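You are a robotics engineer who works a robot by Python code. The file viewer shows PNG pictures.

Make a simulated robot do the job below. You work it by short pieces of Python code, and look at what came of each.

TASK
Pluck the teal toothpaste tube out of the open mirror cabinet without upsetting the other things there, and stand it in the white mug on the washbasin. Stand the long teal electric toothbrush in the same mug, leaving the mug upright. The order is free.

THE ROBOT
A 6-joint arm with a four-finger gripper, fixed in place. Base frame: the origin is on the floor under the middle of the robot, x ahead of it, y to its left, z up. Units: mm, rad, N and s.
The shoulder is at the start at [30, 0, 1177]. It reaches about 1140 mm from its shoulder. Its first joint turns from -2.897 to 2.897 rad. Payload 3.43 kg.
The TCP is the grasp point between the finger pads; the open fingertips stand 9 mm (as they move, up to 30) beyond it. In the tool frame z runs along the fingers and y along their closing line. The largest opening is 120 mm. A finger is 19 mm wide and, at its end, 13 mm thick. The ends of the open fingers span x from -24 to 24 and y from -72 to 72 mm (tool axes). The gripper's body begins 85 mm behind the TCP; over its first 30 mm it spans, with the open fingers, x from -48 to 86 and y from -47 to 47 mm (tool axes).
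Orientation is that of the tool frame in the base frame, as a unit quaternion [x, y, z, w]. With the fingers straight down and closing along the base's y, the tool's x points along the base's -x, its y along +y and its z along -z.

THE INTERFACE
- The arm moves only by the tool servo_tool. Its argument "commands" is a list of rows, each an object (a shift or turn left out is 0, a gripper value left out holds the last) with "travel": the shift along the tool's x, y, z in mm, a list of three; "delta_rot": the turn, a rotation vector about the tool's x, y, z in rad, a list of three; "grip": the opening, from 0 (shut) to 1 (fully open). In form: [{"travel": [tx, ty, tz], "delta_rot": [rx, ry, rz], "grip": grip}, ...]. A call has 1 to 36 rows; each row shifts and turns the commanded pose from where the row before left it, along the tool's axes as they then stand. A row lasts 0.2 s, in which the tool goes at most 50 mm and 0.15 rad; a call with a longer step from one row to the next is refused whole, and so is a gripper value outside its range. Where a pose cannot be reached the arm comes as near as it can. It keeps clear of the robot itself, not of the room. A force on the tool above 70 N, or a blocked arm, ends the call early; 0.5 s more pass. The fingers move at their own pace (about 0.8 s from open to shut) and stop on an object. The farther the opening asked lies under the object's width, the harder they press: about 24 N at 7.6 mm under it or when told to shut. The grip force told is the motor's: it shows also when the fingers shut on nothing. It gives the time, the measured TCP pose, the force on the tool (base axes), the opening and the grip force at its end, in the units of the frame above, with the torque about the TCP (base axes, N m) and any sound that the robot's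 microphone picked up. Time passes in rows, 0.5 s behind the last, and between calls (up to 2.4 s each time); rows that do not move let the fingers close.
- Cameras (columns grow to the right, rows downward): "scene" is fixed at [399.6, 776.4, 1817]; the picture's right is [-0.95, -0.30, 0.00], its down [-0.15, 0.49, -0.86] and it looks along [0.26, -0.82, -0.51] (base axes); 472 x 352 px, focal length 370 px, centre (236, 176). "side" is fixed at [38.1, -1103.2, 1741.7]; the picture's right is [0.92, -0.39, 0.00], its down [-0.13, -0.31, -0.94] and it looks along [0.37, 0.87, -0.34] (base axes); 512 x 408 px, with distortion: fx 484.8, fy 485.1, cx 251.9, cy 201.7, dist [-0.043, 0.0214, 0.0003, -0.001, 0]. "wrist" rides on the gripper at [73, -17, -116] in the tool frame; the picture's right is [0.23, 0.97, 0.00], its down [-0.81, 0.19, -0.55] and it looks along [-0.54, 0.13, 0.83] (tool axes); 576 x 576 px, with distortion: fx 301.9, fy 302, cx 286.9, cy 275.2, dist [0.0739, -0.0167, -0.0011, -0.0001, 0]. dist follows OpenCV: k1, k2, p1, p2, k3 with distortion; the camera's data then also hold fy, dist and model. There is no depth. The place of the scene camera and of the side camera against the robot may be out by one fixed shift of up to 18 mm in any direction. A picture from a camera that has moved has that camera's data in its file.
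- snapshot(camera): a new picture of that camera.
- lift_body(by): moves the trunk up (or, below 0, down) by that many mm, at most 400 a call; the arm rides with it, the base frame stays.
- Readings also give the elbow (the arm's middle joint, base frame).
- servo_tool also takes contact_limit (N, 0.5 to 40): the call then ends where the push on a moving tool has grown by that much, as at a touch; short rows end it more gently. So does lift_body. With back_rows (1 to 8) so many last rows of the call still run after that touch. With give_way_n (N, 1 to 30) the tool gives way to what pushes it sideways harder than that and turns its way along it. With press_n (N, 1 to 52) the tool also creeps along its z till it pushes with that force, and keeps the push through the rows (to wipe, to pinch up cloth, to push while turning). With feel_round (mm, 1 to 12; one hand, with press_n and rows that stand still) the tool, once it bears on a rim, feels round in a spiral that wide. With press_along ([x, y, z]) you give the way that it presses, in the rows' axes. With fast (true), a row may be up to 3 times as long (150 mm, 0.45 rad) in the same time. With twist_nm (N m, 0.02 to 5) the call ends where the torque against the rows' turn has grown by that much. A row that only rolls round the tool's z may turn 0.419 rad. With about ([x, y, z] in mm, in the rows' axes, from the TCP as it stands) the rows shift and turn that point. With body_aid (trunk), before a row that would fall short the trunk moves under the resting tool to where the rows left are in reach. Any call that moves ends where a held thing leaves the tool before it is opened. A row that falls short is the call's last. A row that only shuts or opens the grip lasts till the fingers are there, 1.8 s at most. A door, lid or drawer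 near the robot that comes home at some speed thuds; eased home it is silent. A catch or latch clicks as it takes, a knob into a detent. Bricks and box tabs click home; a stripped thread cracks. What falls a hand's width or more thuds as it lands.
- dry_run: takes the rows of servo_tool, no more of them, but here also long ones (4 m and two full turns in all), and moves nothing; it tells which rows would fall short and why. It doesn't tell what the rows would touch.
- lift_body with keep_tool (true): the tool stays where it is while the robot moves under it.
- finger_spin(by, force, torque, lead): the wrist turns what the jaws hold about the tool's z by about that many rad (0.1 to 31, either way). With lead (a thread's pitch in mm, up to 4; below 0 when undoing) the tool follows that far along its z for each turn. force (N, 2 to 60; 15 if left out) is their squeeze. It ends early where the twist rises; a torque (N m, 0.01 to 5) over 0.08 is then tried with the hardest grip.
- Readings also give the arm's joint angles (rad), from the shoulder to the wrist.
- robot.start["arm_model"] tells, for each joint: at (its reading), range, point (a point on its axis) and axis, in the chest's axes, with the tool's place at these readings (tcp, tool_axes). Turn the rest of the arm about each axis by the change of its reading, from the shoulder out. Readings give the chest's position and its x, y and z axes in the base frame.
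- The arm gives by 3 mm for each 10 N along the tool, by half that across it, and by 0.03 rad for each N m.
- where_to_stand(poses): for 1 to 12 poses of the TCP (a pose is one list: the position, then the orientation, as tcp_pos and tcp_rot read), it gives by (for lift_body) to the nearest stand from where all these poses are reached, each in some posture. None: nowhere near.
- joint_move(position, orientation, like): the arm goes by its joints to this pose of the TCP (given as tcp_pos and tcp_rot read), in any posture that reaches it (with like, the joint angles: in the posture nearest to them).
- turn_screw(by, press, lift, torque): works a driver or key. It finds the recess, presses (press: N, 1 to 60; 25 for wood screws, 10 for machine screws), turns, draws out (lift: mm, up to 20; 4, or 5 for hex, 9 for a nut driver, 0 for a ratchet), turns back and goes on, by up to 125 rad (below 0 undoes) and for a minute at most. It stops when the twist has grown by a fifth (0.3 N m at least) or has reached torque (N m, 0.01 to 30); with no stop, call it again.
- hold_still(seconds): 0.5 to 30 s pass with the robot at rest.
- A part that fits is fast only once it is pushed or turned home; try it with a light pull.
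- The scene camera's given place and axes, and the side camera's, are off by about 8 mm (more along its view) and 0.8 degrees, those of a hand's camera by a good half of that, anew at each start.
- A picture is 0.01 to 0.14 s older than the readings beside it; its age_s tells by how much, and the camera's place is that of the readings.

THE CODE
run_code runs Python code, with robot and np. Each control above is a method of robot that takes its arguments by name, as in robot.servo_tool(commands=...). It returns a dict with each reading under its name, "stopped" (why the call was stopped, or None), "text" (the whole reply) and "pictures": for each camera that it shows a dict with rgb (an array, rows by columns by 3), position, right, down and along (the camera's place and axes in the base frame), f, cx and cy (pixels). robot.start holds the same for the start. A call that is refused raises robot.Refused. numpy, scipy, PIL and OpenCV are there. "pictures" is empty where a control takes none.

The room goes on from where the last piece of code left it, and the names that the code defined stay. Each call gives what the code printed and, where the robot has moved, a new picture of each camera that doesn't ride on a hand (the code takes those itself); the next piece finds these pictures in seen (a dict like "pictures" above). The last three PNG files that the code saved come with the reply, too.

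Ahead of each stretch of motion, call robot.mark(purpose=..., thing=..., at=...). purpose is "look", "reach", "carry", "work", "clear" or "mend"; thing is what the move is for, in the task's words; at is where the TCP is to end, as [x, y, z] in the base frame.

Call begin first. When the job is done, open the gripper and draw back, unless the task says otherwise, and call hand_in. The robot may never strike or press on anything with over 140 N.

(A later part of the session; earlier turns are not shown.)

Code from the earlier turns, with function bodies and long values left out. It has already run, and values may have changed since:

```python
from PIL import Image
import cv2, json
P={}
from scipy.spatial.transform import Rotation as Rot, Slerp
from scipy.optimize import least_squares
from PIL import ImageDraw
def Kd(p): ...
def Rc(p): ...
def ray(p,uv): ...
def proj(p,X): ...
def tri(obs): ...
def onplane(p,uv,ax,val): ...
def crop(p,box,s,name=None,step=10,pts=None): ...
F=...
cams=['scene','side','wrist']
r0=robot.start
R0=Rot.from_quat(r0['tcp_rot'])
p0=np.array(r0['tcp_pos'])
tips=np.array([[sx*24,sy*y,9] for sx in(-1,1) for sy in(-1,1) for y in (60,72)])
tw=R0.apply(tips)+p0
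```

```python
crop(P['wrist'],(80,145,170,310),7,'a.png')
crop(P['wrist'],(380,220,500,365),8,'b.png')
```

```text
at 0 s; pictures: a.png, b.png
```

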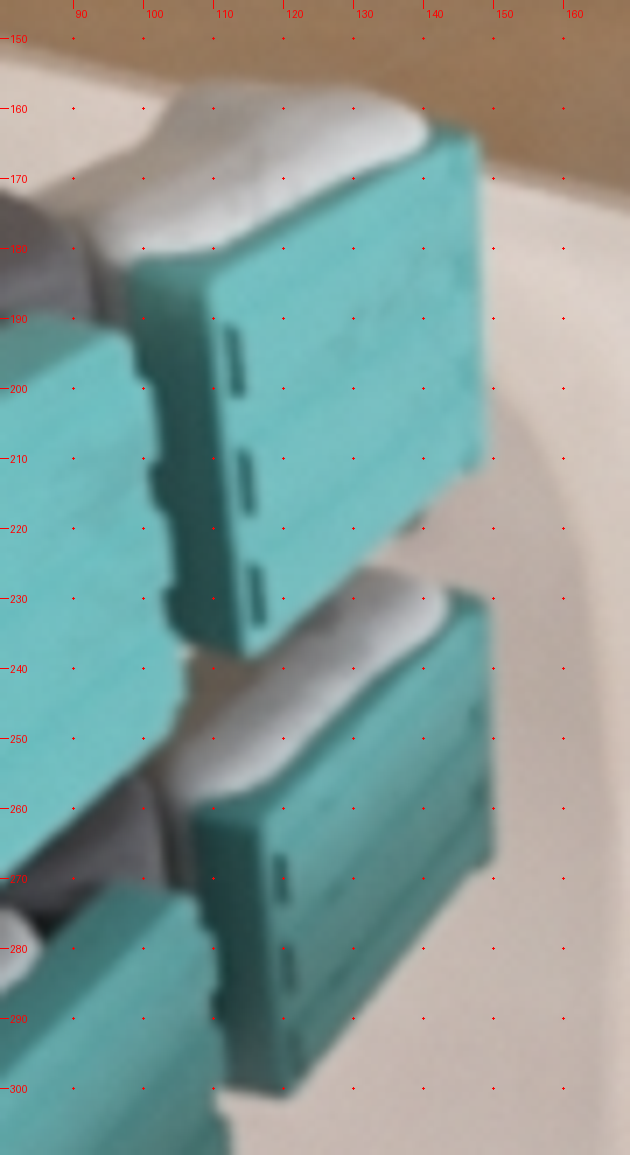

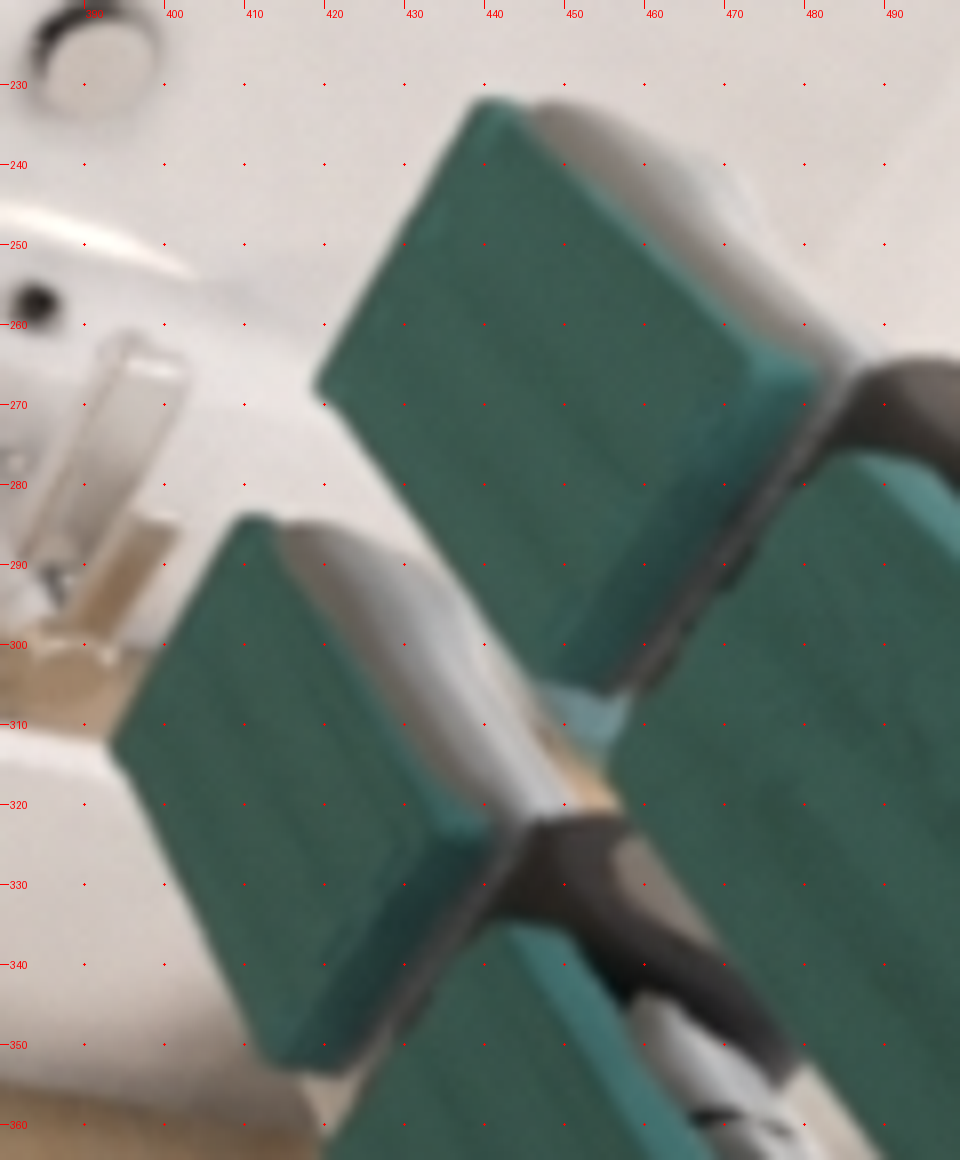

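```python
def corr(p,c):
    q=dict(p);R=Rc(p)
    q['position']=np.array(p['position'])+R@c[:3]
    R2=R@Rot.from_rotvec(c[3:6]).as_matrix()
    q['right'],q['down'],q['along']=R2.T
    return q
T=lambda v: R0.apply(v)+p0
known=[]
for v,uv in [((24,-59.7,9),(148.2,162.8)),((5,-59.7,9),(149.2,211)),((-5,-59.7,9),(149.7,229.3)),((-24,-59.7,9),(150.3,267)),
             ((24,59.7,9),(439.3,231)),((5,59.7,9),(418.2,267.8)),((-5,59.7,9),(409.8,283)),((-24,59.7,9),(392.6,312.7))]:
    known.append(('wrist',P['wrist'],T(v),uv,1.5))
for v,uv in [((24,72,9),(345.7,35.6)),((-24,72,9),(367.7,36.8))]: known.append(('scene',P['scene'],T(np.array(v)*[-1,1,1]),uv,0.8))
for v,uv in [((24,60,9),(220.5,72.3)),((-24,60,9),(241.7,71.4)),((24,-60,9),(243,77.3)),((-24,-72,9),(268.7,77.3))]: known.append(('side',P['side'],T(v),uv,0.8))
OBS=[(c,P[c],k,uv,0.7) for k,v in F.items() for c,uv in zip(cams,v) if uv]
def bundle(OBS,known,extra=None,verbose=True):
    names=list(dict.fromkeys(o[2] for o in OBS))
    X0=np.array([tri([(o[1],o[3]) for o in OBS if o[2]==n])[0] for n in names])
    def un(x):
        C={c:x[6*i:6*i+6] for i,c in enumerate(cams)}
        return C,dict(zip(names,x[18:].reshape(-1,3)))
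    def res(x):
        C,X=un(x);r=[]
        for c,p,k,uv,s in OBS: r+=list((proj(corr(p,C[c]),X[k])[0]-uv)/s)
        for c,p,Y,uv,s in known: r+=list((proj(corr(p,C[c]),Y)[0]-uv)/s)
        for c in cams:
            r+=list(C[c]/(np.array([3,3,5,.007,.007,.007]) if c=='wrist' else np.array([10,10,13,.012,.012,.012])))
        if extra: r+=list(extra(X))
        return np.array(r)
    s=least_squares(res,np.r_[np.zeros(18),X0.ravel()],x_scale='jac',loss='soft_l1')
    C,X=un(s.x);r=res(s.x)
    cov=np.linalg.inv(s.jac.T@s.jac);sd=np.sqrt(np.diag(cov));_,SX=un(sd)
    if verbose:
        for c in cams: print(c,C[c][:3],np.degrees(C[c][3:]))
        for n in names: print(n,X[n].round(1),'sd',SX[n].round(1),[ (o[0][:2],round(float(np.hypot(*r[2*i:2*i+2])*o[4]),1)) for i,o in enumerate(OBS) if o[2]==n])
        print(r[2*len(OBS):2*len(OBS)+2*len(known)].round(1))
    return C,X
C,X=bundle(OBS,known,lambda X:[(X['basinFront'][2]-X['basinBack'][2])/2,(X['pinkcap'][2]-X['tubecap'][2])/2,(X['g1'][2]-X['g2'][2])/2])
```

```text
scene [10.295  8.287  1.21 ] [-0.331  0.655 -0.452]
side [-5.266 14.475 -4.642] [ 0.273  0.222 -0.094]
wrist [-0.564  3.211  9.834] [ 0.045 -0.17  -0.045]
basinFront [ 440.8 -172.7  888.8] sd [3.9 4.1 7.1] [('sc', 0.1), ('si', 0.3), ('wr', 0.2)]
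basinBack [ 905.7 -172.7  889.6] sd [7.3 5.2 7.4] [('sc', 1.6), ('si', 0.4), ('wr', 1.0)]
mugrim [ 620.1 -115.9  990.8] sd [4.2 4.1 6.3] [('sc', 0.2), ('si', 0.2), ('wr', 0.3)]
butt [ 502.6 -137.6  901.9] sd [4.1 4.2 7. ] [('sc', 0.2), ('si', 0.3), ('wr', 0.1)]
neck [502.    4.9 907.9] sd [4.1 4.7 6.9] [('sc', 0.1), ('si', 0.1), ('wr', 0.1)]
tip [502.8  80.2 907.4] sd [4.2 5.  7. ] [('sc', 0.1), ('si', 0.2), ('wr', 0.2)]
overflow [769.8 208.9 852.2] sd [5.9 6.2 8. ] [('sc', 0.1), ('si', 0.2), ('wr', 0.3)]
plug [675.8 210.6 807.6] sd [6.3 7.9 9.8] [('si', 0.0), ('wr', 0.0)]
tubecap [ 863.2  191.9 1415.5] sd [5.1 5.  3.8] [('sc', 0.5), ('si', 0.4), ('wr', 0.3)]
pinkcap [ 840.7   63.9 1415. ] sd [4.7 4.  3.6] [('sc', 0.3), ('si', 0.2), ('wr', 0.0)]
purpcap [ 841.6   16.1 1415.2] sd [4.7 3.7 3.5] [('sc', 0.0), ('si', 0.3), ('wr', 0.2)]
g1 [ 793.7 -124.4 1263. ] sd [4.6 3.4 4.3] [('sc', 0.5), ('si', 1.2), ('wr', 0.3)]
g2 [ 834.3   44.1 1262.4] sd [5.  4.3 4.4] [('sc', 0.4), ('si', 0.2), ('wr', 0.3)]
cabcorner [ 771.  -184.7 1160.2] sd [4.7 3.6 5.2] [('sc', 0.4), ('si', 0.5), ('wr', 0.3)]
tubetopA [ 851.7  208.4 1517.8] sd [5.2 5.5 3.8] [('sc', 0.4), ('si', 0.9)]
tubetopB [ 876.3  169.9 1514.8] sd [5.2 5.1 3.5] [('sc', 0.0), ('si', 0.1)]
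bluetop [ 841.   301.2 1548. ] sd [5.3 5.9 3.7] [('sc', 0.0), ('si', 0.1)]
shelfcorner [ 774.7 -164.3 1393.8] sd [4.3 2.7 3.7] [('sc', 0.3), ('wr', 0.2)]
[-0.1 -0.6  0.2 -0.9  0.2  1.5  0.3  0.8  0.3 -0.8  0.1 -0.6 -0.9  0.9 -0.6  0.8 -0.1 -0.3 -0.3  0.  -0.9  0.2  0.4  0.4 -1.   0.1  0.8 -0.2]
at 0 s; pictures: none, as the robot has not moved
```

```python
Q={c:corr(P[c],C[c]) for c in cams}
for uv in [(383.5,92.5),(290,75.5),(383.5,86.5),(376,179),(290,141.5),(290,137)]: print('side',uv,onplane(Q['side'],uv,0,774))
for uv in [(50,129),(149,80),(50,119),(137,80),(203.5,119),(100,219),(111,217)]: print('scene',uv,onplane(Q['scene'],uv,0,774))
def width(p,a,b,Xp):
    d=(Xp-p['position'])@p['along']; o,v=ray(p,a); o,w=ray(p,b)
    return np.linalg.norm(Xp-o)*np.arccos(v@w)
print('mug out',width(Q['side'],(292.6,317),(321,319),X['mugrim']),'in',width(Q['side'],(293.7,317),(319.7,319),X['mugrim']),width(Q['wrist'],(294.3,213),(321,214),X['mugrim']),'bottom',width(Q['side'],(294,348),(318.3,349),X['mugrim']-[0,0,100]))
print('cap',width(Q['side'],(326.6,138),(337.2,138.5),X['tubecap']),width(Q['scene'],(97.3,168),(112.8,165),X['tubecap']))
print('butt',width(Q['side'],(266,360),(274.8,359),X['butt']))
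def ori(yaw,pitch):
    # tool z along yaw, pitched down; tool x (camera side) below
    y,p=np.radians([yaw,pitch])
    z=np.array([np.cos(y)*np.cos(p),np.sin(y)*np.cos(p),-np.sin(p)])
    yy=np.array([-np.sin(y),np.cos(y),0]); return Rot.from_matrix(np.array([np.cross(yy,z),yy,z]).T)
def ik(p,R,chestz=1177.1):
    w=np.array(p)-R.apply([0,0,243]); j1=-np.arctan2(w[1],w[0]-30); r=np.hypot(w[0]-30,w[1])-100; dz=w[2]-chestz
    d=np.hypot(r,dz); t=np.arctan2(r,dz)
    a=t-np.arccos((416**2+d*d-384**2)/(2*416*d)); b=t+np.arccos((384**2+d*d-416**2)/(2*384*d))
    M=Rot.from_euler('z',j1)*R*ori(0,0).inv()
    e=M.as_euler('XYX')
    return np.r_[j1,a,b,e]
print(ik(p0,R0))
for nm,p,R in [('pre',[710,96,1565],ori(32,15)),('tube',[850,184,1522],ori(32,15)),('over',[620,-120,1150],ori(80,15)),('in',[620,-120,1022],ori(80,15)),('brush',[502,-20,920],ori(90,90)),('bover',[620,-150,1140],ori(80,0)),('bin',[620,-150,1012],ori(80,0))]:
    print(nm,ik(p,R), robot.where_to_stand(poses=[list(map(float,p))+list(R.as_quat())])['text'])
```

```text
side (383.5, 92.5) [ 774.    -163.151 1595.518]
side (290, 75.5) [ 774.     317.347 1596.646]
side (383.5, 86.5) [ 774.    -161.231 1609.286]
side (376, 179) [ 774.    -163.604 1381.932]
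side (290, 141.5) [ 774.     304.699 1382.691]
side (290, 137) [ 774.     305.607 1397.756]
scene (50, 129) [ 774.     398.899 1597.3  ]
scene (149, 80) [ 774.     119.961 1588.505]
scene (50, 119) [ 774.     394.365 1610.382]
scene (137, 80) [ 774.     163.951 1600.728]
scene (203.5, 119) [ 774.    -161.456 1395.711]
scene (100, 219) [ 774.     341.378 1398.476]
scene (111, 217) [ 774.     311.764 1381.537]
mug out 77.5950262197012 in 71.0662515975928 72.5128888829504 bottom 68.06815331154557
cap 33.53205556023036 32.305145510454565
butt 23.7281827231486
[ 0.559  0.315  0.529  0.     1.571 -0.557]
pre [ 0.059 -0.002  1.48   1.137  0.664 -1.221] by: 0.0
tube [-0.096  0.344  1.529  1.03   0.527 -1.092] by: 100.0
over [ 0.569  0.74   2.356  1.288  1.951 -1.678] by: 0.0
in [ 0.569  0.98   2.574  1.288  1.951 -1.678] by: 0.0
brush [ 0.042  0.597  2.772  0.     1.571 -1.613] by: 0.0
bover [ 0.618  0.902  2.447  1.571  2.014 -1.571] by: 0.0
bin [ 0.618  1.156  2.62   1.571  2.014 -1.571] by: 0.0
at 0 s; pictures: scene, side
```

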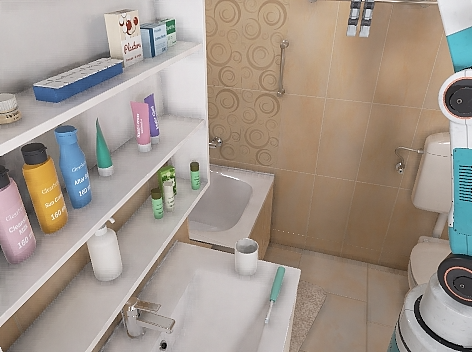

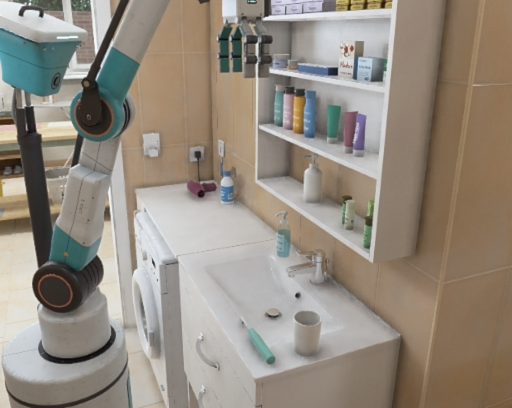

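```python
from scipy.interpolate import CubicSpline, PchipInterpolator
from scipy.spatial.transform import RotationSpline
cur={'p':p0.copy(),'R':R0,'g':1.0}
def mkrows(poses,grips=None,start=None):
    p,R=(cur['p'],cur['R']) if start is None else start
    rows=[]
    for i,(q,S) in enumerate(poses):
        row={'travel':[float(v) for v in R.inv().apply(np.array(q)-p)],'delta_rot':[float(v) for v in (R.inv()*S).as_rotvec()]}
        if grips is not None and grips[i] is not None: row['grip']=float(grips[i])
        rows.append(row);p,R=np.array(q,float),S
    return rows
def path(wps,v=40,w=0.12,start=None,nmin=2):
    st=(cur['p'],cur['R']) if start is None else start
    W=[st]+[(np.array(p,float),R) for p,R in wps]
    d=[max(np.linalg.norm(b[0]-a[0])/v,(a[1].inv()*b[1]).magnitude()/w,1e-3) for a,b in zip(W,W[1:])]
    s=np.r_[0,np.cumsum(d)]
    fp=PchipInterpolator(s,np.array([a[0] for a in W])); fr=Slerp(s,Rot.concatenate([a[1] for a in W]))
    n=max(nmin,int(np.ceil(s[-1]))+2)
    while True:
        vel=np.minimum(1,np.minimum(np.arange(n)+.7,np.arange(n)[::-1]+.7)/2.5); t=np.clip(np.cumsum(vel)/vel.sum()*s[-1],0,s[-1])
        out=[(fp(u),fr(u)) for u in t]
        rr=mkrows(out,start=st)
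        if max(np.linalg.norm(r['travel']) for r in rr)<49 and max(np.linalg.norm(r['delta_rot']) for r in rr)<.148: return out
        n+=1
def go(poses,grips=None,**kw):
    global last
    r=robot.servo_tool(commands=mkrows(poses,grips),**kw); last=r
    cur['p'],cur['R']=np.array(poses[-1][0],float),poses[-1][1]
    print(r['text']); print('err',np.array(r['tcp_pos'])-cur['p'],(cur['R'].inv()*Rot.from_quat(r['tcp_rot'])).as_rotvec())
    if r['stopped']: print('STOPPED',r['stopped']); cur['p'],cur['R']=np.array(r['tcp_pos']),Rot.from_quat(r['tcp_rot'])
    return r
Rg=ori(32,4); zg=Rg.apply([0,0,1]); G=np.array([863,191,1520])-zg*15
pre=G-zg*190
pp=path([(pre,Rg)]); print(len(pp),pre)
for p,R in pp[::2]: print(p,ik(p,R))
print(robot.dry_run(commands=mkrows(pp+[(G,Rg)]))['text'])
Rm=ori(70,8)
print(robot.dry_run(commands=mkrows([(pre,Rg),(G,Rg),(pre,Rg),([620,-120,1160],Rm),([620,-120,1020],Rm),([580,-150,1080],Rm),([502,-20,1020],ori(90,90)),([502,-20,920],ori(90,90)),([502,-20,1050],ori(90,90)),([610,-150,1150],ori(70,0)),([610,-150,1010],ori(70,0))]))['text'])
```

```text
16 [ 689.574   82.631 1534.3  ]
[ 394.164 -218.028 1658.647] [ 0.552  0.277  0.565  0.023  1.55  -0.56 ]
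[ 430.549 -180.997 1643.332] [ 0.51   0.126  0.711  0.157  1.426 -0.583]
[ 473.864 -136.912 1625.099] [ 0.457 -0.003  0.852  0.319  1.275 -0.633]
[ 517.179  -92.827 1606.866] [ 0.397 -0.1    0.994  0.488  1.125 -0.708]
[ 560.494  -48.742 1588.634] [ 0.329 -0.164  1.145  0.672  0.977 -0.815]
[ 603.81    -4.657 1570.401] [ 0.255 -0.186  1.31   0.886  0.839 -0.97 ]
[ 647.125   39.428 1552.168] [ 0.176 -0.154  1.492  1.147  0.726 -1.191]
[ 683.51    76.459 1536.853] [ 0.111 -0.078  1.651  1.41   0.668 -1.436]
every row is in reach
every row is in reach
at 0 s; pictures: scene, side
```

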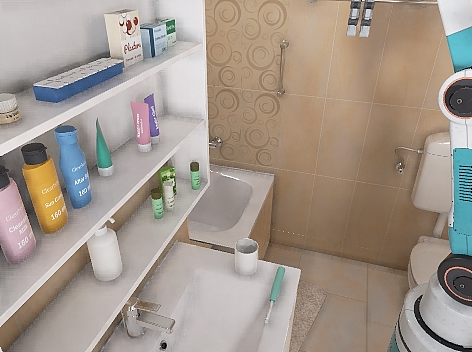

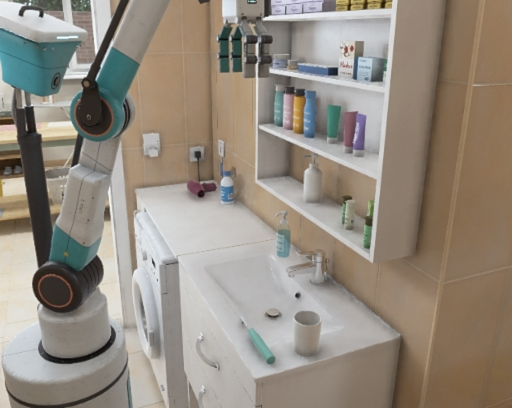

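```python
pre=G-zg*160
pp=path([(pre,Rg)])
robot.mark(purpose='reach',thing='teal toothpaste tube',at=[float(v) for v in G])
r=go(pp,grips=[None]*3+[0.62]+[None]*(len(pp)-4))
def snap():
    S={}
    for c in cams:
        r=robot.snapshot(camera=c); S[c]=r['pictures'][c]
    rr=r if 'tcp_pos' in r else last
    S['p']=np.array(rr['tcp_pos']);S['R']=Rot.from_quat(rr['tcp_rot']);S['gap']=rr['finger_gap']
    return S
S1=snap()
crop(S1['wrist'],(0,0,576,576),2,'a.png',step=50)
crop(S1['scene'],(60,20,330,220),5,'b.png',step=20)
crop(S1['side'],(180,20,420,200),5,'c.png',step=20)
```

```text
time: 4.4
tcp_pos: [711.1, 99.2, 1534.2]
tcp_rot: [-0.201, 0.706, 0.185, 0.654]
force: [-0.2, -0.3, 0.4]
moment: [0.01, 0.02, -0.03]
finger_gap: 73.8
gripper_force: 0.0
joint angles: [0.063, -0.021, 0.0, 1.672, 1.443, 0.621, -1.47]
elbow: [20.0, 1.1, 1593.4]
joints allow a turn about the tool's z of: [4.363, -1.396]
trunk travel left (down, up): [-164.0, 376.0]
chest position: [2.2, 0.8, 1176.2]
chest axes: [[1.0, 0.0, -0.002], [0.0, 1.0, -0.0006], [0.002, 0.0006, 1.0]]
err [-3.853  0.71   1.993] [ 0.005  0.007 -0.001]
at 4 s; pictures: scene, side, a.png, b.png, c.png
```

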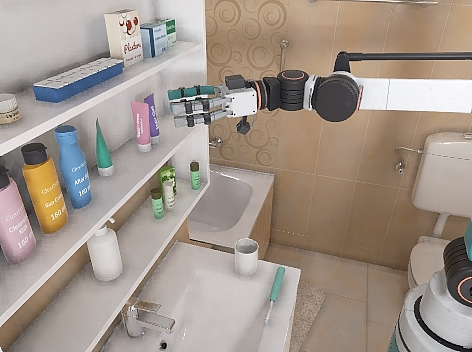

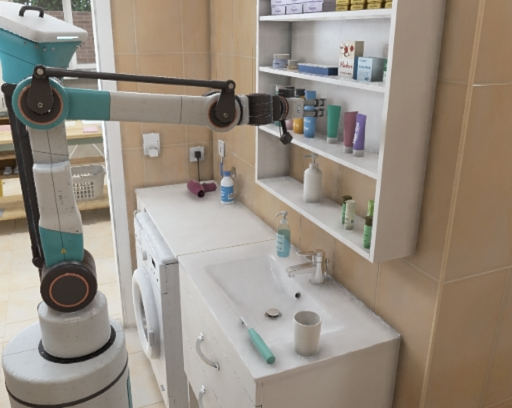

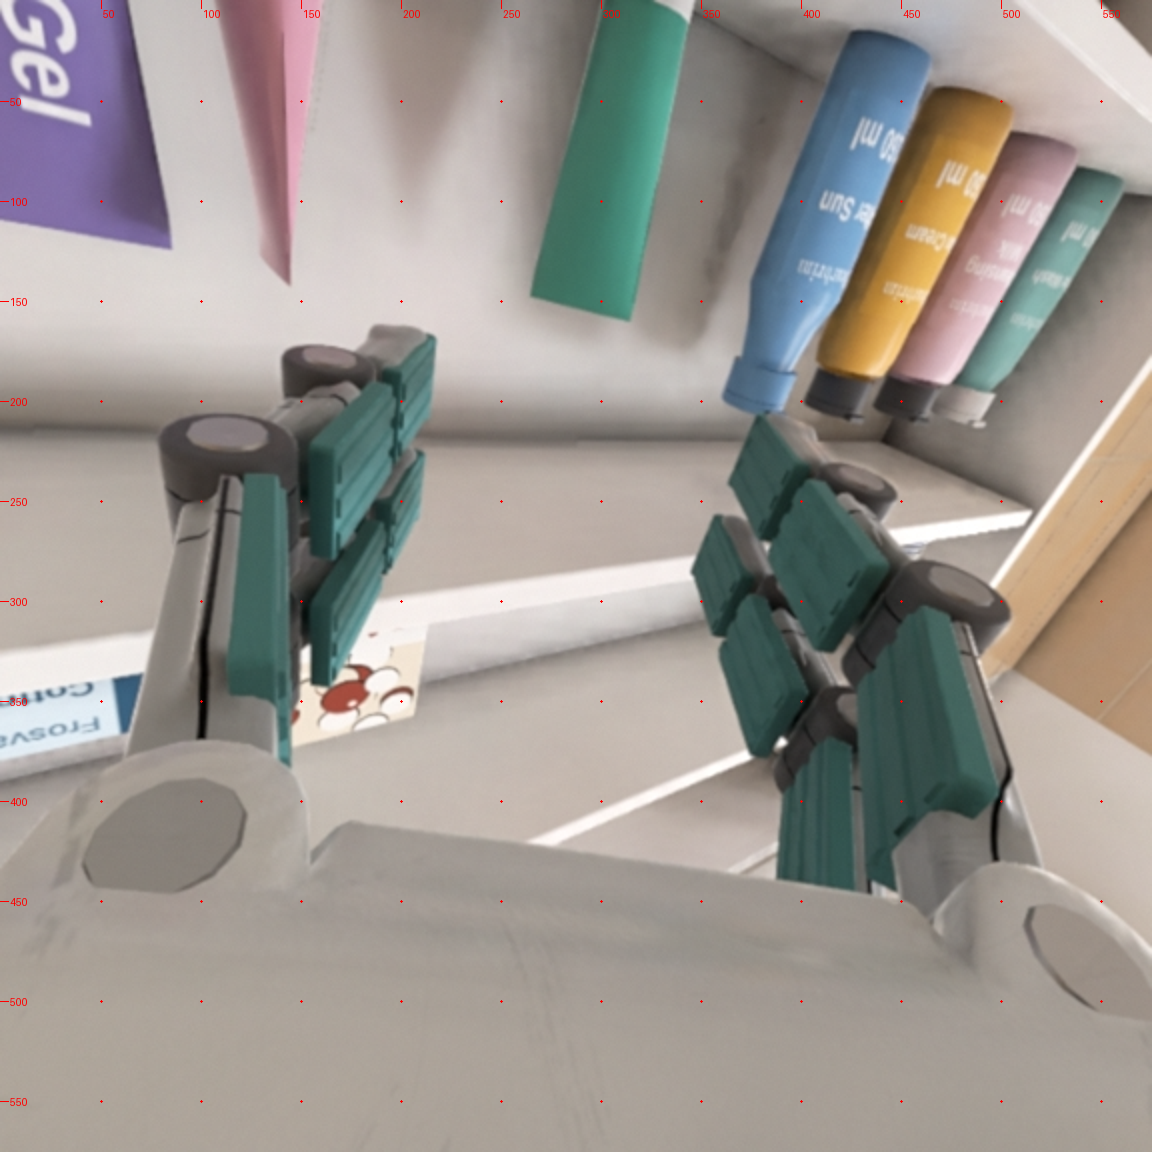

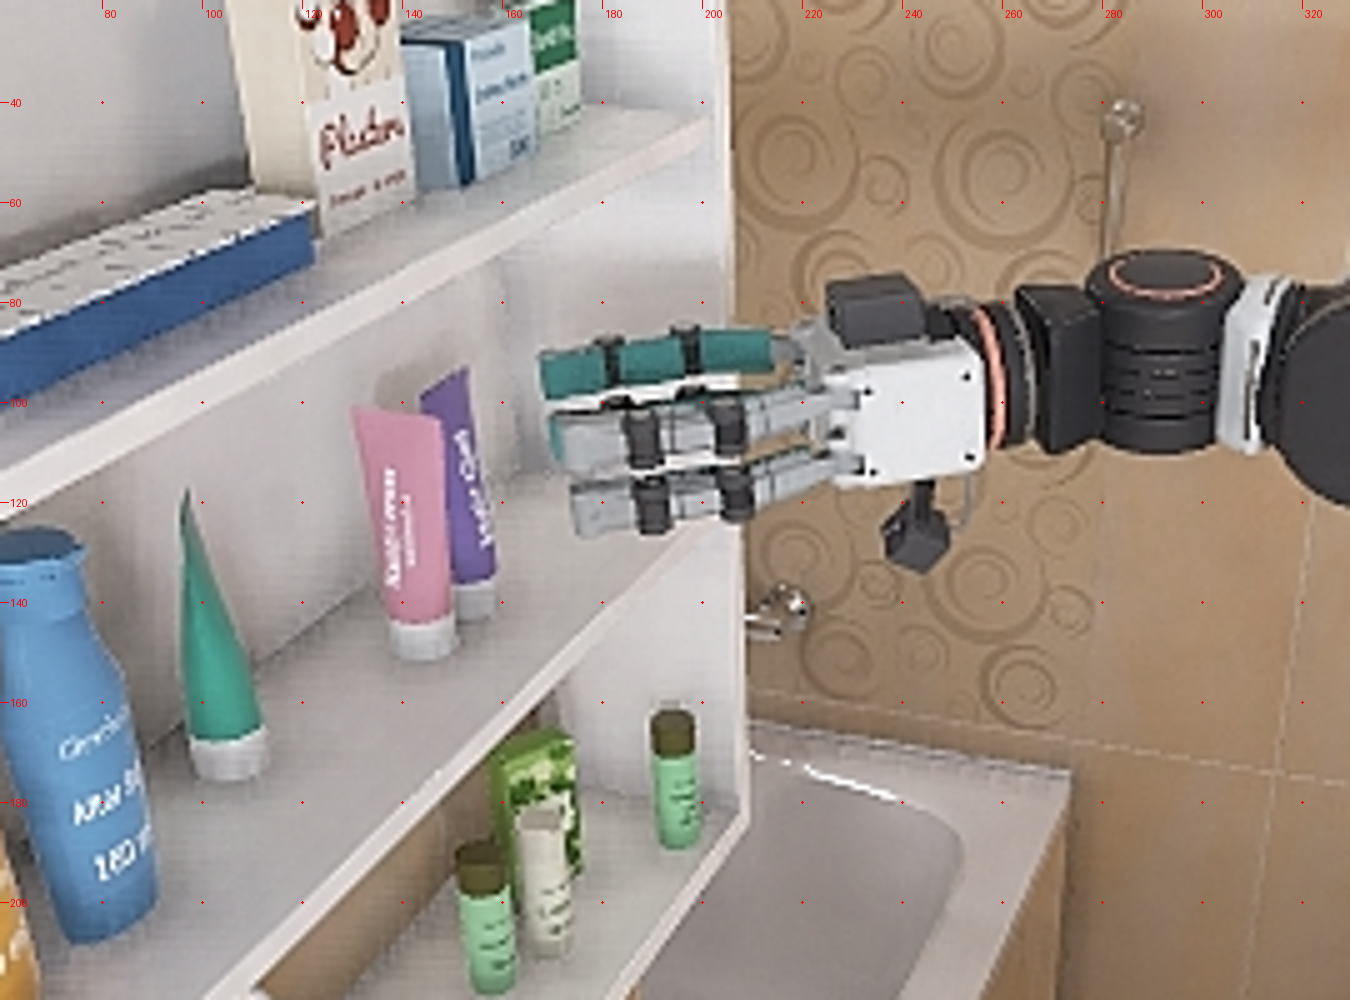

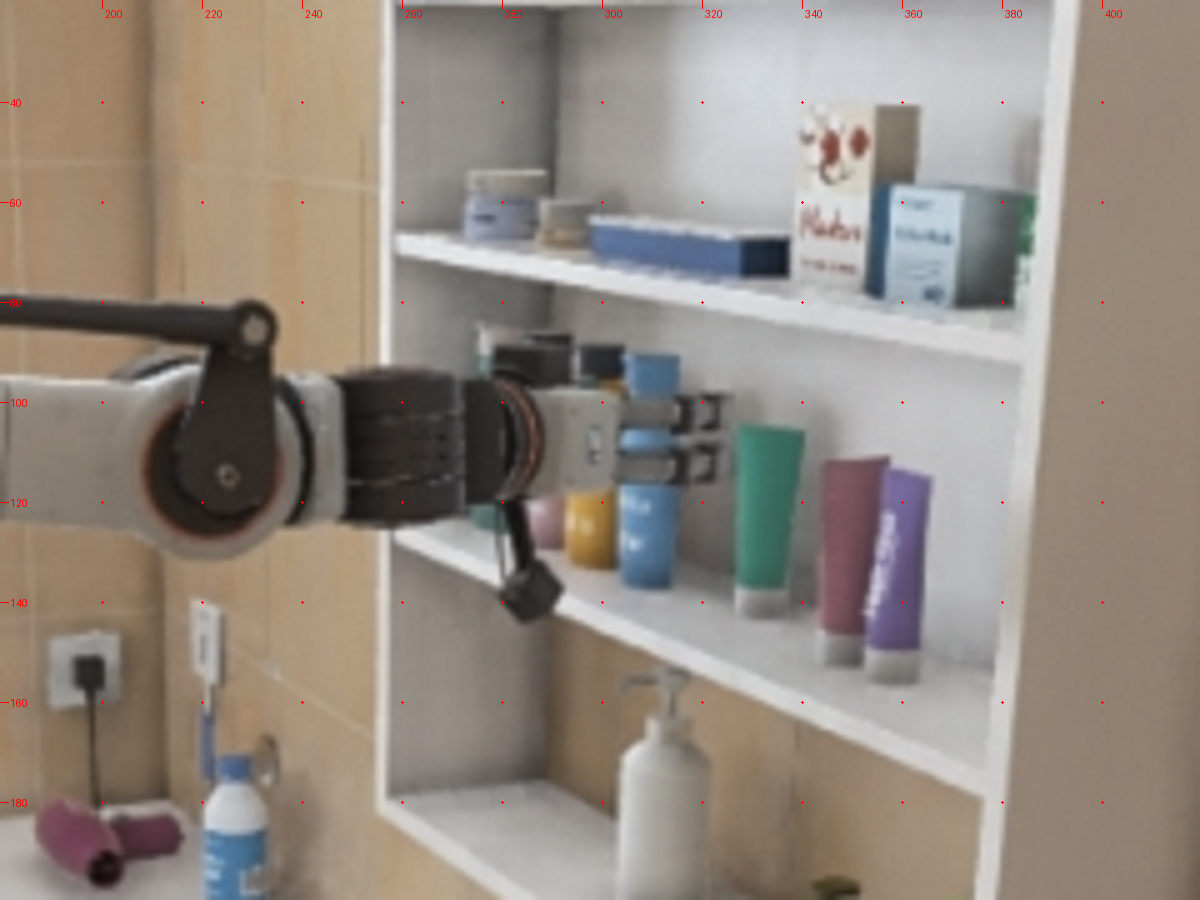

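```python
print(S1['p'],S1['R'].as_quat(),S1['gap'], S1['R'].inv().apply(S1['wrist']['position']-S1['p']), R0.inv().apply(P['wrist']['position']-p0))
print(robot.snapshot(camera='wrist')['text'])
W1=corr(S1['wrist'],C['wrist'])
crop(W1,(180,110,420,320),5,'a.png',pts=[X['tubetopA'],X['tubetopB']])
T1=lambda v: S1['R'].apply(v)+S1['p']
tips=np.array([[sx*24,sy*y,27] for sx in(-1,1) for sy in(-1,1) for y in (37,)])
crop(corr(S1['scene'],C['scene']),(120,80,220,140),12,'b.png',pts=T1(tips))
crop(W1,(60,90,180,160),8,'c.png')
```

```text
[ 711.1   99.2 1534.2] [-0.201  0.706  0.185  0.654] 73.8 [  72.401  -18.561 -113.956] [  71.566  -16.943 -116.5  ]
taken
at 4 s; pictures: a.png, b.png, c.png
```

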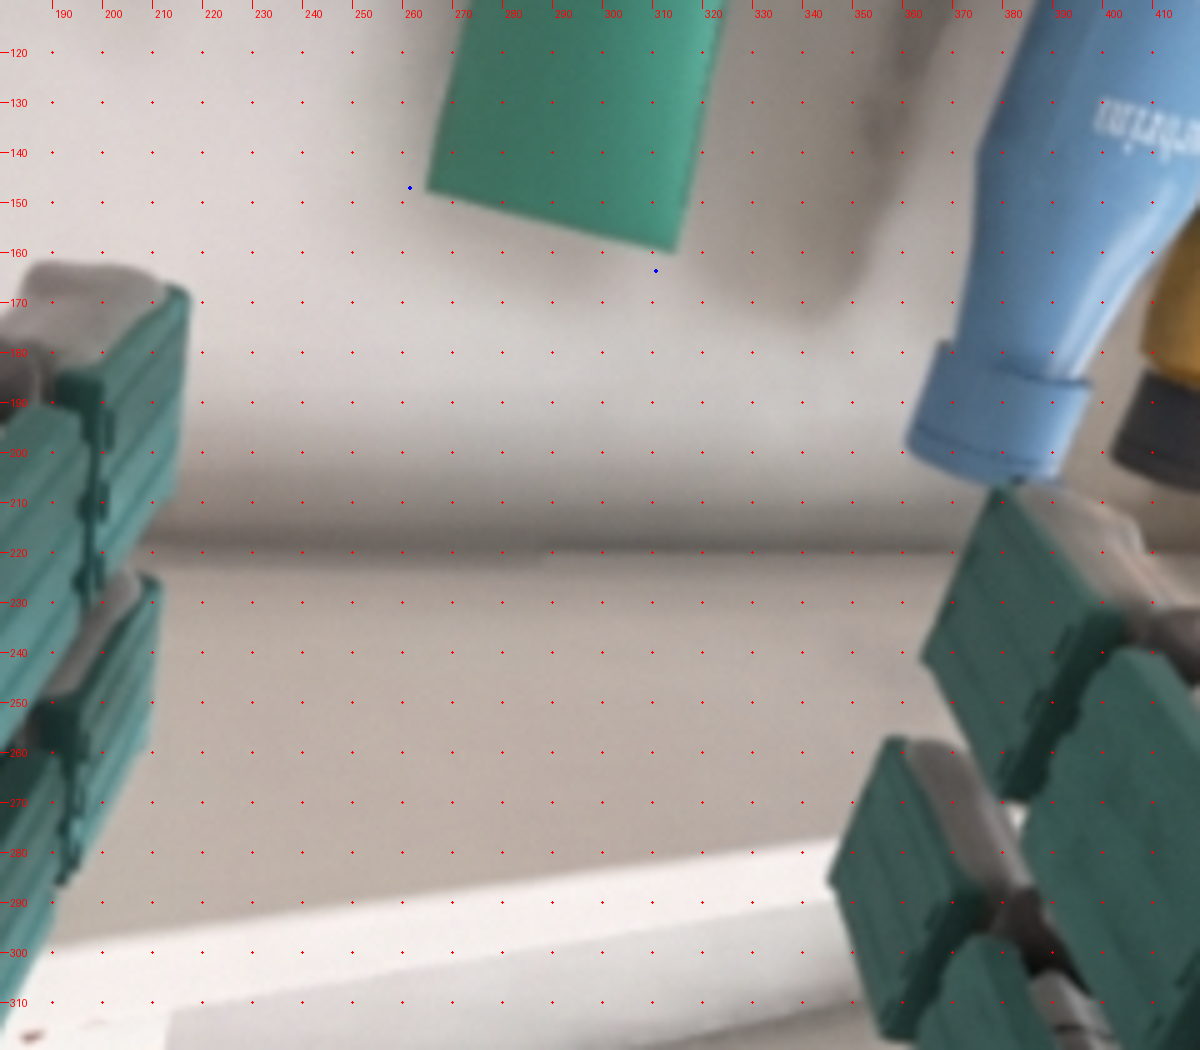

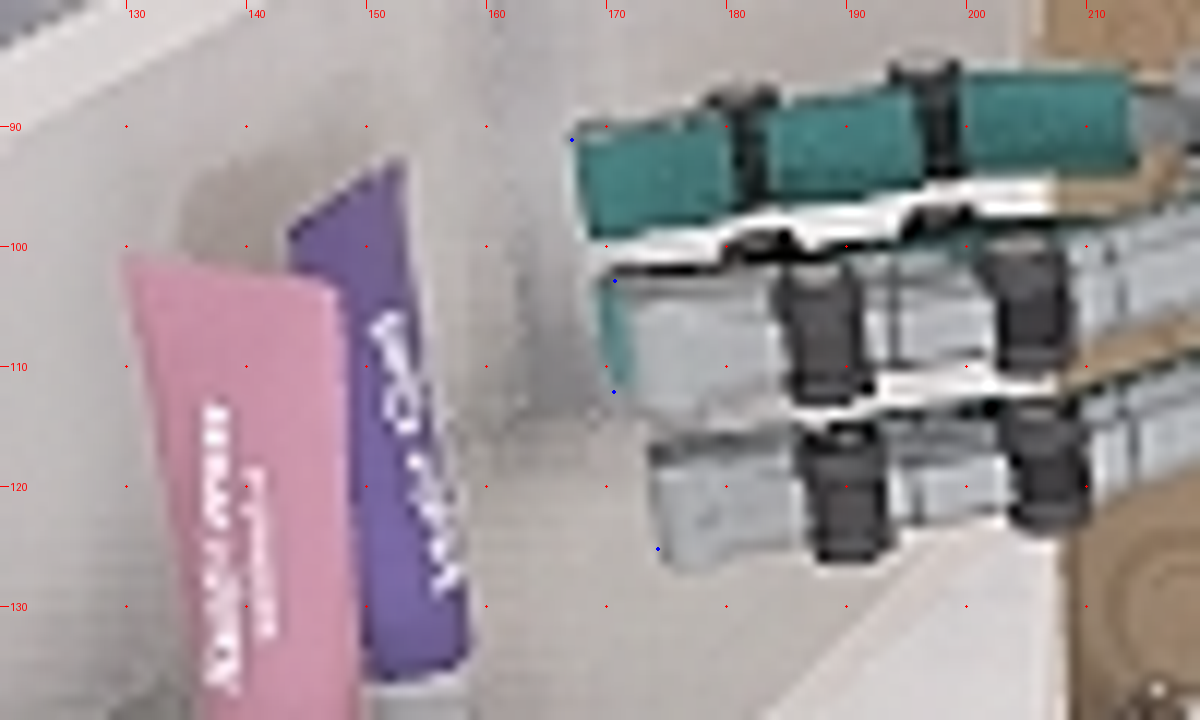

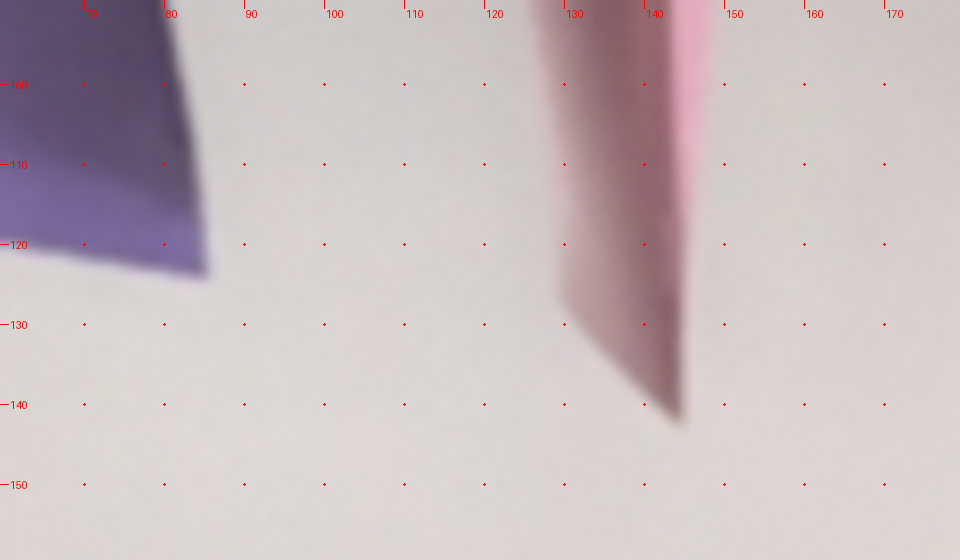

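```python
Rtc=R0.inv()*Rot.from_matrix(Rc(P['wrist'])); print(Rtc.as_matrix().T, (S1['R'].inv()*Rot.from_matrix(Rc(S1['wrist']))).as_matrix().T)
a=np.array([-73,17,116.]);print(a/np.linalg.norm(a))
ptc=np.array([72.6,-17,-116.2])
def toolpose(w):
    R=Rot.from_matrix(Rc(w))*Rtc.inv(); return w['position']-R.apply(ptc),R
p1,R1=toolpose(S1['wrist']); print(p1,p1-cur['p'],(cur['R'].inv()*R1).as_rotvec())
w1=S1['wrist']
OBS+=[('wrist',w1,'tubetopA',(314.6,160.3),0.7),('wrist',w1,'tubetopB',(264.7,147.7),0.7),
 ('wrist',w1,'pinkA',(144.8,143),1),('scene',P['scene'],'pinkA',(147.8,103.4),.7),('side',P['side'],'pinkA',(344,111.6),.7),
 ('wrist',w1,'pinkB',(129.3,127),1),('scene',P['scene'],'pinkB',(129.5,100.6),.7),('side',P['side'],'pinkB',(357.7,110.6),.7),
 ('wrist',w1,'purpA',(85.7,124.3),1),('scene',P['scene'],'purpA',(143.3,98.7),.7),
 ('wrist',w1,'bluetop',(376,200),1.5)]
fing={'f1':((24,-36.9),(217.7,167.5)),'f2':((5,-36.9),(214.5,208.7)),'f3':((-5,-36.9),(212,225)),'f4':((-24,-36.9),(209.3,258)),'f5':((24,36.9),(378.7,206.3)),'f6':((5,36.9),(363.5,241.3)),'f7':((-5,36.9),(357,256.3)),'f8':((-24,36.9),(345,286))}
W1=corr(w1,C['wrist'])
def intool(w,uv,ax,val):
    p,R=toolpose(w);o,v=ray(corr(w,C['wrist']),uv);o=R.inv().apply(o-p);v=R.inv().apply(v);return o+v*(val-o[ax])/v[ax]
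for k,(xy,uv) in fing.items(): print(xy,intool(w1,uv,1,xy[1]))
T1=lambda v: R1.apply(v)+p1
known2=known+[('scene',S1['scene'],T1([-24,-37,26]),(167.3,90.3),.8),('scene',S1['scene'],T1([-5,-37,26]),(168.6,99.3),.8),('scene',S1['scene'],T1([24,46,26]),(175.3,127.3),1)]
ex=lambda X:[(X['basinFront'][2]-X['basinBack'][2])/2,(X['pinkcap'][2]-X['tubecap'][2])/2,(X['g1'][2]-X['g2'][2])/2,(X['tubetopA'][2]-X['tubetopB'][2])/.3,(X['pinkA'][2]-X['pinkB'][2])/.3]+list(((X['tubetopA']+X['tubetopB'])/2-X['tubecap'])[:2]/1.)
C,X=bundle(OBS,known2,ex)
d=X['tubetopA']-X['tubetopB'];top=(X['tubetopA']+X['tubetopB'])/2
print(top,np.linalg.norm(d),np.degrees(np.arctan2(-d[0],d[1])),R1.inv().apply(top-p1))
```

```text
[[ 0.23   0.973 -0.   ]
 [-0.811  0.191 -0.553]
 [-0.538  0.127  0.833]] [[ 0.23   0.973 -0.002]
 [-0.811  0.19  -0.553]
 [-0.538  0.129  0.833]]
[-0.529  0.123  0.84 ]
[ 713.672   99.209 1534.283] [-1.281  0.719  2.076] [ 0.004  0.007 -0.001]
(24, -36.9) [ 25.085 -36.9    23.641]
(5, -36.9) [  5.517 -36.9    25.93 ]
(-5, -36.9) [ -1.784 -36.9    23.481]
(-24, -36.9) [-21.685 -36.9    25.705]
(24, 36.9) [24.388 36.9   25.082]
(5, 36.9) [ 5.816 36.9   25.393]
(-5, 36.9) [-3.087 36.9   25.571]
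(-24, 36.9) [-21.839  36.9    24.872]
scene [ 7.652 13.631 -0.316] [-0.038  0.742 -0.435]
side [-4.777 12.439 -3.523] [ 0.174  0.223 -0.235]
wrist [-0.44   3.029  9.794] [-0.037 -0.214 -0.113]
basinFront [ 442.  -173.5  889.3] sd [2.7 3.1 4.4] [('sc', 0.1), ('si', 0.4), ('wr', 0.2)]
basinBack [ 906.9 -173.2  890.4] sd [5.1 3.6 4.6] [('sc', 1.6), ('si', 0.5), ('wr', 1.0)]
mugrim [ 621.2 -116.4  991.1] sd [2.8 2.8 3.8] [('sc', 0.2), ('si', 0.2), ('wr', 0.3)]
butt [ 503.8 -138.4  902.2] sd [2.8 3.  4.4] [('sc', 0.2), ('si', 0.2), ('wr', 0.1)]
neck [503.3   4.3 907.5] sd [2.6 3.1 4. ] [('sc', 0.1), ('si', 0.1), ('wr', 0.1)]
tip [504.   79.8 906.7] sd [2.6 3.1 3.9] [('sc', 0.1), ('si', 0.2), ('wr', 0.2)]
overflow [771.1 208.4 851.9] sd [3.3 3.6 4.5] [('sc', 0.1), ('si', 0.2), ('wr', 0.3)]
plug [677.4 210.5 806.6] sd [4.3 5.8 6.6] [('si', 0.0), ('wr', 0.0)]
tubecap [ 864.4  192.9 1415.1] sd [1.6 1.5 1.7] [('sc', 0.6), ('si', 0.2), ('wr', 0.4)]
pinkcap [ 841.9   64.8 1414.7] sd [2.  1.9 1.6] [('sc', 0.3), ('si', 0.2), ('wr', 0.2)]
purpcap [ 842.7   16.9 1415.1] sd [2.1 1.8 1.7] [('sc', 0.1), ('si', 0.3), ('wr', 0.2)]
g1 [ 794.8 -124.3 1263.2] sd [2.9 2.3 2.3] [('sc', 0.6), ('si', 1.4), ('wr', 0.4)]
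g2 [ 835.4   44.6 1262.4] sd [2.6 2.3 2.2] [('sc', 0.4), ('si', 0.3), ('wr', 0.3)]
cabcorner [ 771.8 -184.8 1160.9] sd [3.  2.4 3.2] [('sc', 0.3), ('si', 0.4), ('wr', 0.3)]
tubetopA [ 852.4  212.2 1515.1] sd [1.5 1.5 0.8] [('sc', 1.7), ('si', 0.3), ('wr', 0.2)]
tubetopB [ 876.6  173.1 1515.1] sd [1.7 1.3 0.8] [('sc', 0.1), ('si', 0.5), ('wr', 0.1)]
bluetop [ 842.5  303.5 1546.1] sd [1.6 2.  1.6] [('sc', 0.4), ('si', 0.3), ('wr', 1.8)]
shelfcorner [ 775.7 -164.2 1394.1] sd [2.7 1.7 2.4] [('sc', 0.4), ('wr', 0.2)]
pinkA [ 818.5   64.7 1515.4] sd [1.8 0.7 0.7] [('wr', 0.3), ('sc', 0.4), ('si', 0.3)]
pinkB [ 864.9   65.1 1515.5] sd [2.  0.8 0.8] [('wr', 0.8), ('sc', 0.2), ('si', 0.4)]
purpA [ 843.1   40.4 1515.2] sd [2.2 0.7 0.8] [('wr', 0.1), ('sc', 0.1)]
[-0.  -0.6  0.3 -1.   0.3  1.4  0.3  0.7  0.3 -0.7  0.1 -0.5 -1.   0.9 -0.6  0.8  0.  -0.2 -0.3  0.1 -0.8  0.   0.4  0.4 -1.   0.2  0.8 -0.1  0.
  0.3  0.1 -0.3 -0.2 -1.2]
[ 864.484  192.654 1515.081] 45.91287068984701 31.737729276864123 [  5.594  -0.01  178.363]
at 4 s; pictures: none, as the robot has not moved
```

```python
Q={c:corr(P[c],C[c]) for c in cams};W1=corr(w1,C['wrist'])
for uv in [(50,216),(250,220),(330,220)]: print('top back',onplane(W1,uv,2,1595),onplane(W1,uv,2,1597))
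for uv in [(347,12),(380,29),(405,40)]: print('shelf back',onplane(W1,uv,2,1395))
for uv in [(112,152),(125,143),(93,166)]: print('shelf back scene',onplane(Q['scene'],uv,2,1395))
for uv in [(200,298),(340,278),(50,319)]: print('upper front',onplane(W1,uv,0,775))
for uv in [(290,413),(400,428)]: print('w0',onplane(Q['wrist'],uv,2,1395))
crop(W1,(280,0,430,80),8,'a.png')
```

```text
top back [ 904.621   16.982 1595.   ] [ 909.409   16.835 1597.   ]
top back [ 905.462  188.094 1595.   ] [ 910.265  190.874 1597.   ]
top back [ 908.596  310.947 1595.   ] [ 913.452  315.829 1597.   ]
shelf back [ 926.677  264.978 1395.   ]
shelf back [ 923.959  310.164 1395.   ]
shelf back [ 917.524  344.13  1395.   ]
shelf back scene [ 907.356  104.408 1395.   ]
shelf back scene [ 904.834   50.586 1395.   ]
shelf back scene [ 908.259  177.973 1395.   ]
upper front [ 775.      87.523 1593.43 ]
upper front [ 775.     209.615 1592.679]
upper front [ 775.      15.491 1593.537]
w0 [ 905.713  -98.477 1395.   ]
w0 [ 899.003  145.127 1395.   ]
at 4 s; pictures: a.png
```

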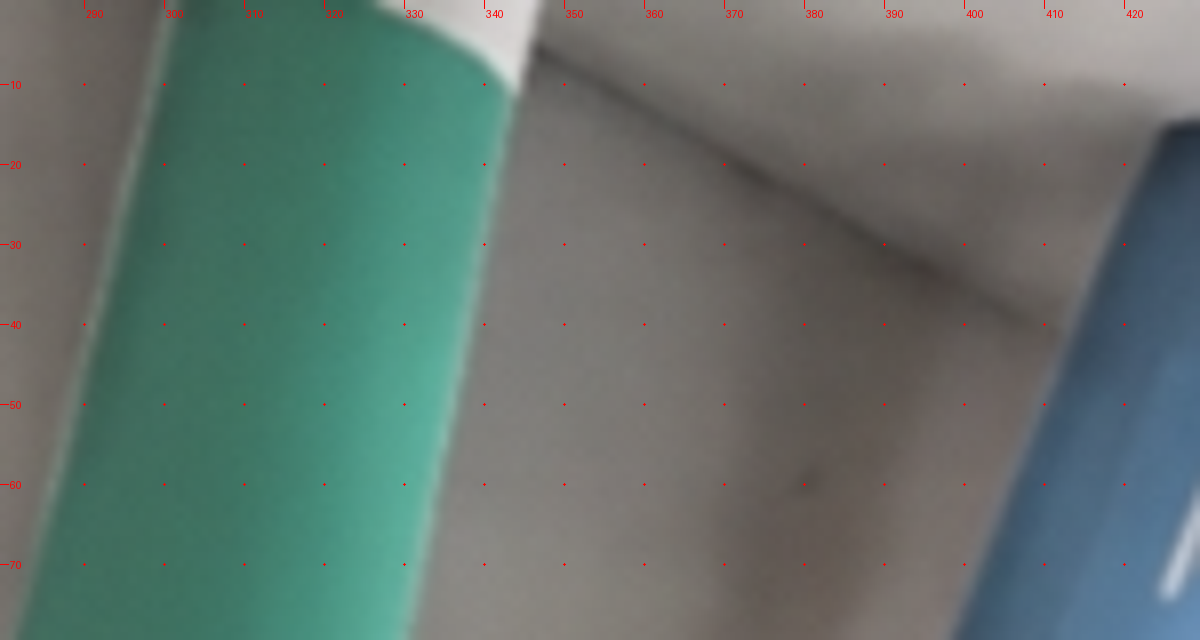

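```python
G=top-Rg.apply([2.5,0,19])
off=p1-cur['p']
tgt=G-off*0.5
pp=path([(tgt,Rg)],v=22)
robot.mark(purpose='reach',thing='teal toothpaste tube',at=[float(v) for v in G])
r=go(pp,grips=[0.51]+[None]*(len(pp)-1))
S2=snap();p2,R2=toolpose(S2['wrist']);print(p2,p2-cur['p'],R2.inv().apply(top-p2))
crop(corr(S2['wrist'],C['wrist']),(150,50,450,350),4,'a.png',step=20,pts=[X['tubetopA'],X['tubetopB']])
crop(S2['scene'],(50,80,220,220),7,'b.png')
```

```text
time: 7.3
tcp_pos: [846.4, 182.7, 1518.3]
tcp_rot: [-0.204, 0.702, 0.188, 0.655]
force: [0.7, 0.6, -0.1]
moment: [0.02, 0.0, 0.03]
finger_gap: 60.8
gripper_force: 0.0
joint angles: [-0.084, 0.309, 0.0, 1.663, 1.428, 0.483, -1.449]
elbow: [156.5, 8.7, 1572.6]
joints allow a turn about the tool's z of: [4.363, -1.571]
trunk travel left (down, up): [-164.0, 376.0]
chest position: [3.1, 0.2, 1175.9]
chest axes: [[1.0, 0.0, -0.0031], [0.0, 1.0, -0.0009], [0.0031, 0.0009, 1.0]]
err [-2.798  0.357  0.437] [-0.004  0.    -0.004]
[ 847.669  182.427 1517.804] [-1.53   0.084 -0.059] [ 1.389 -0.33  19.817]
at 7 s; pictures: scene, side, a.png, b.png
```

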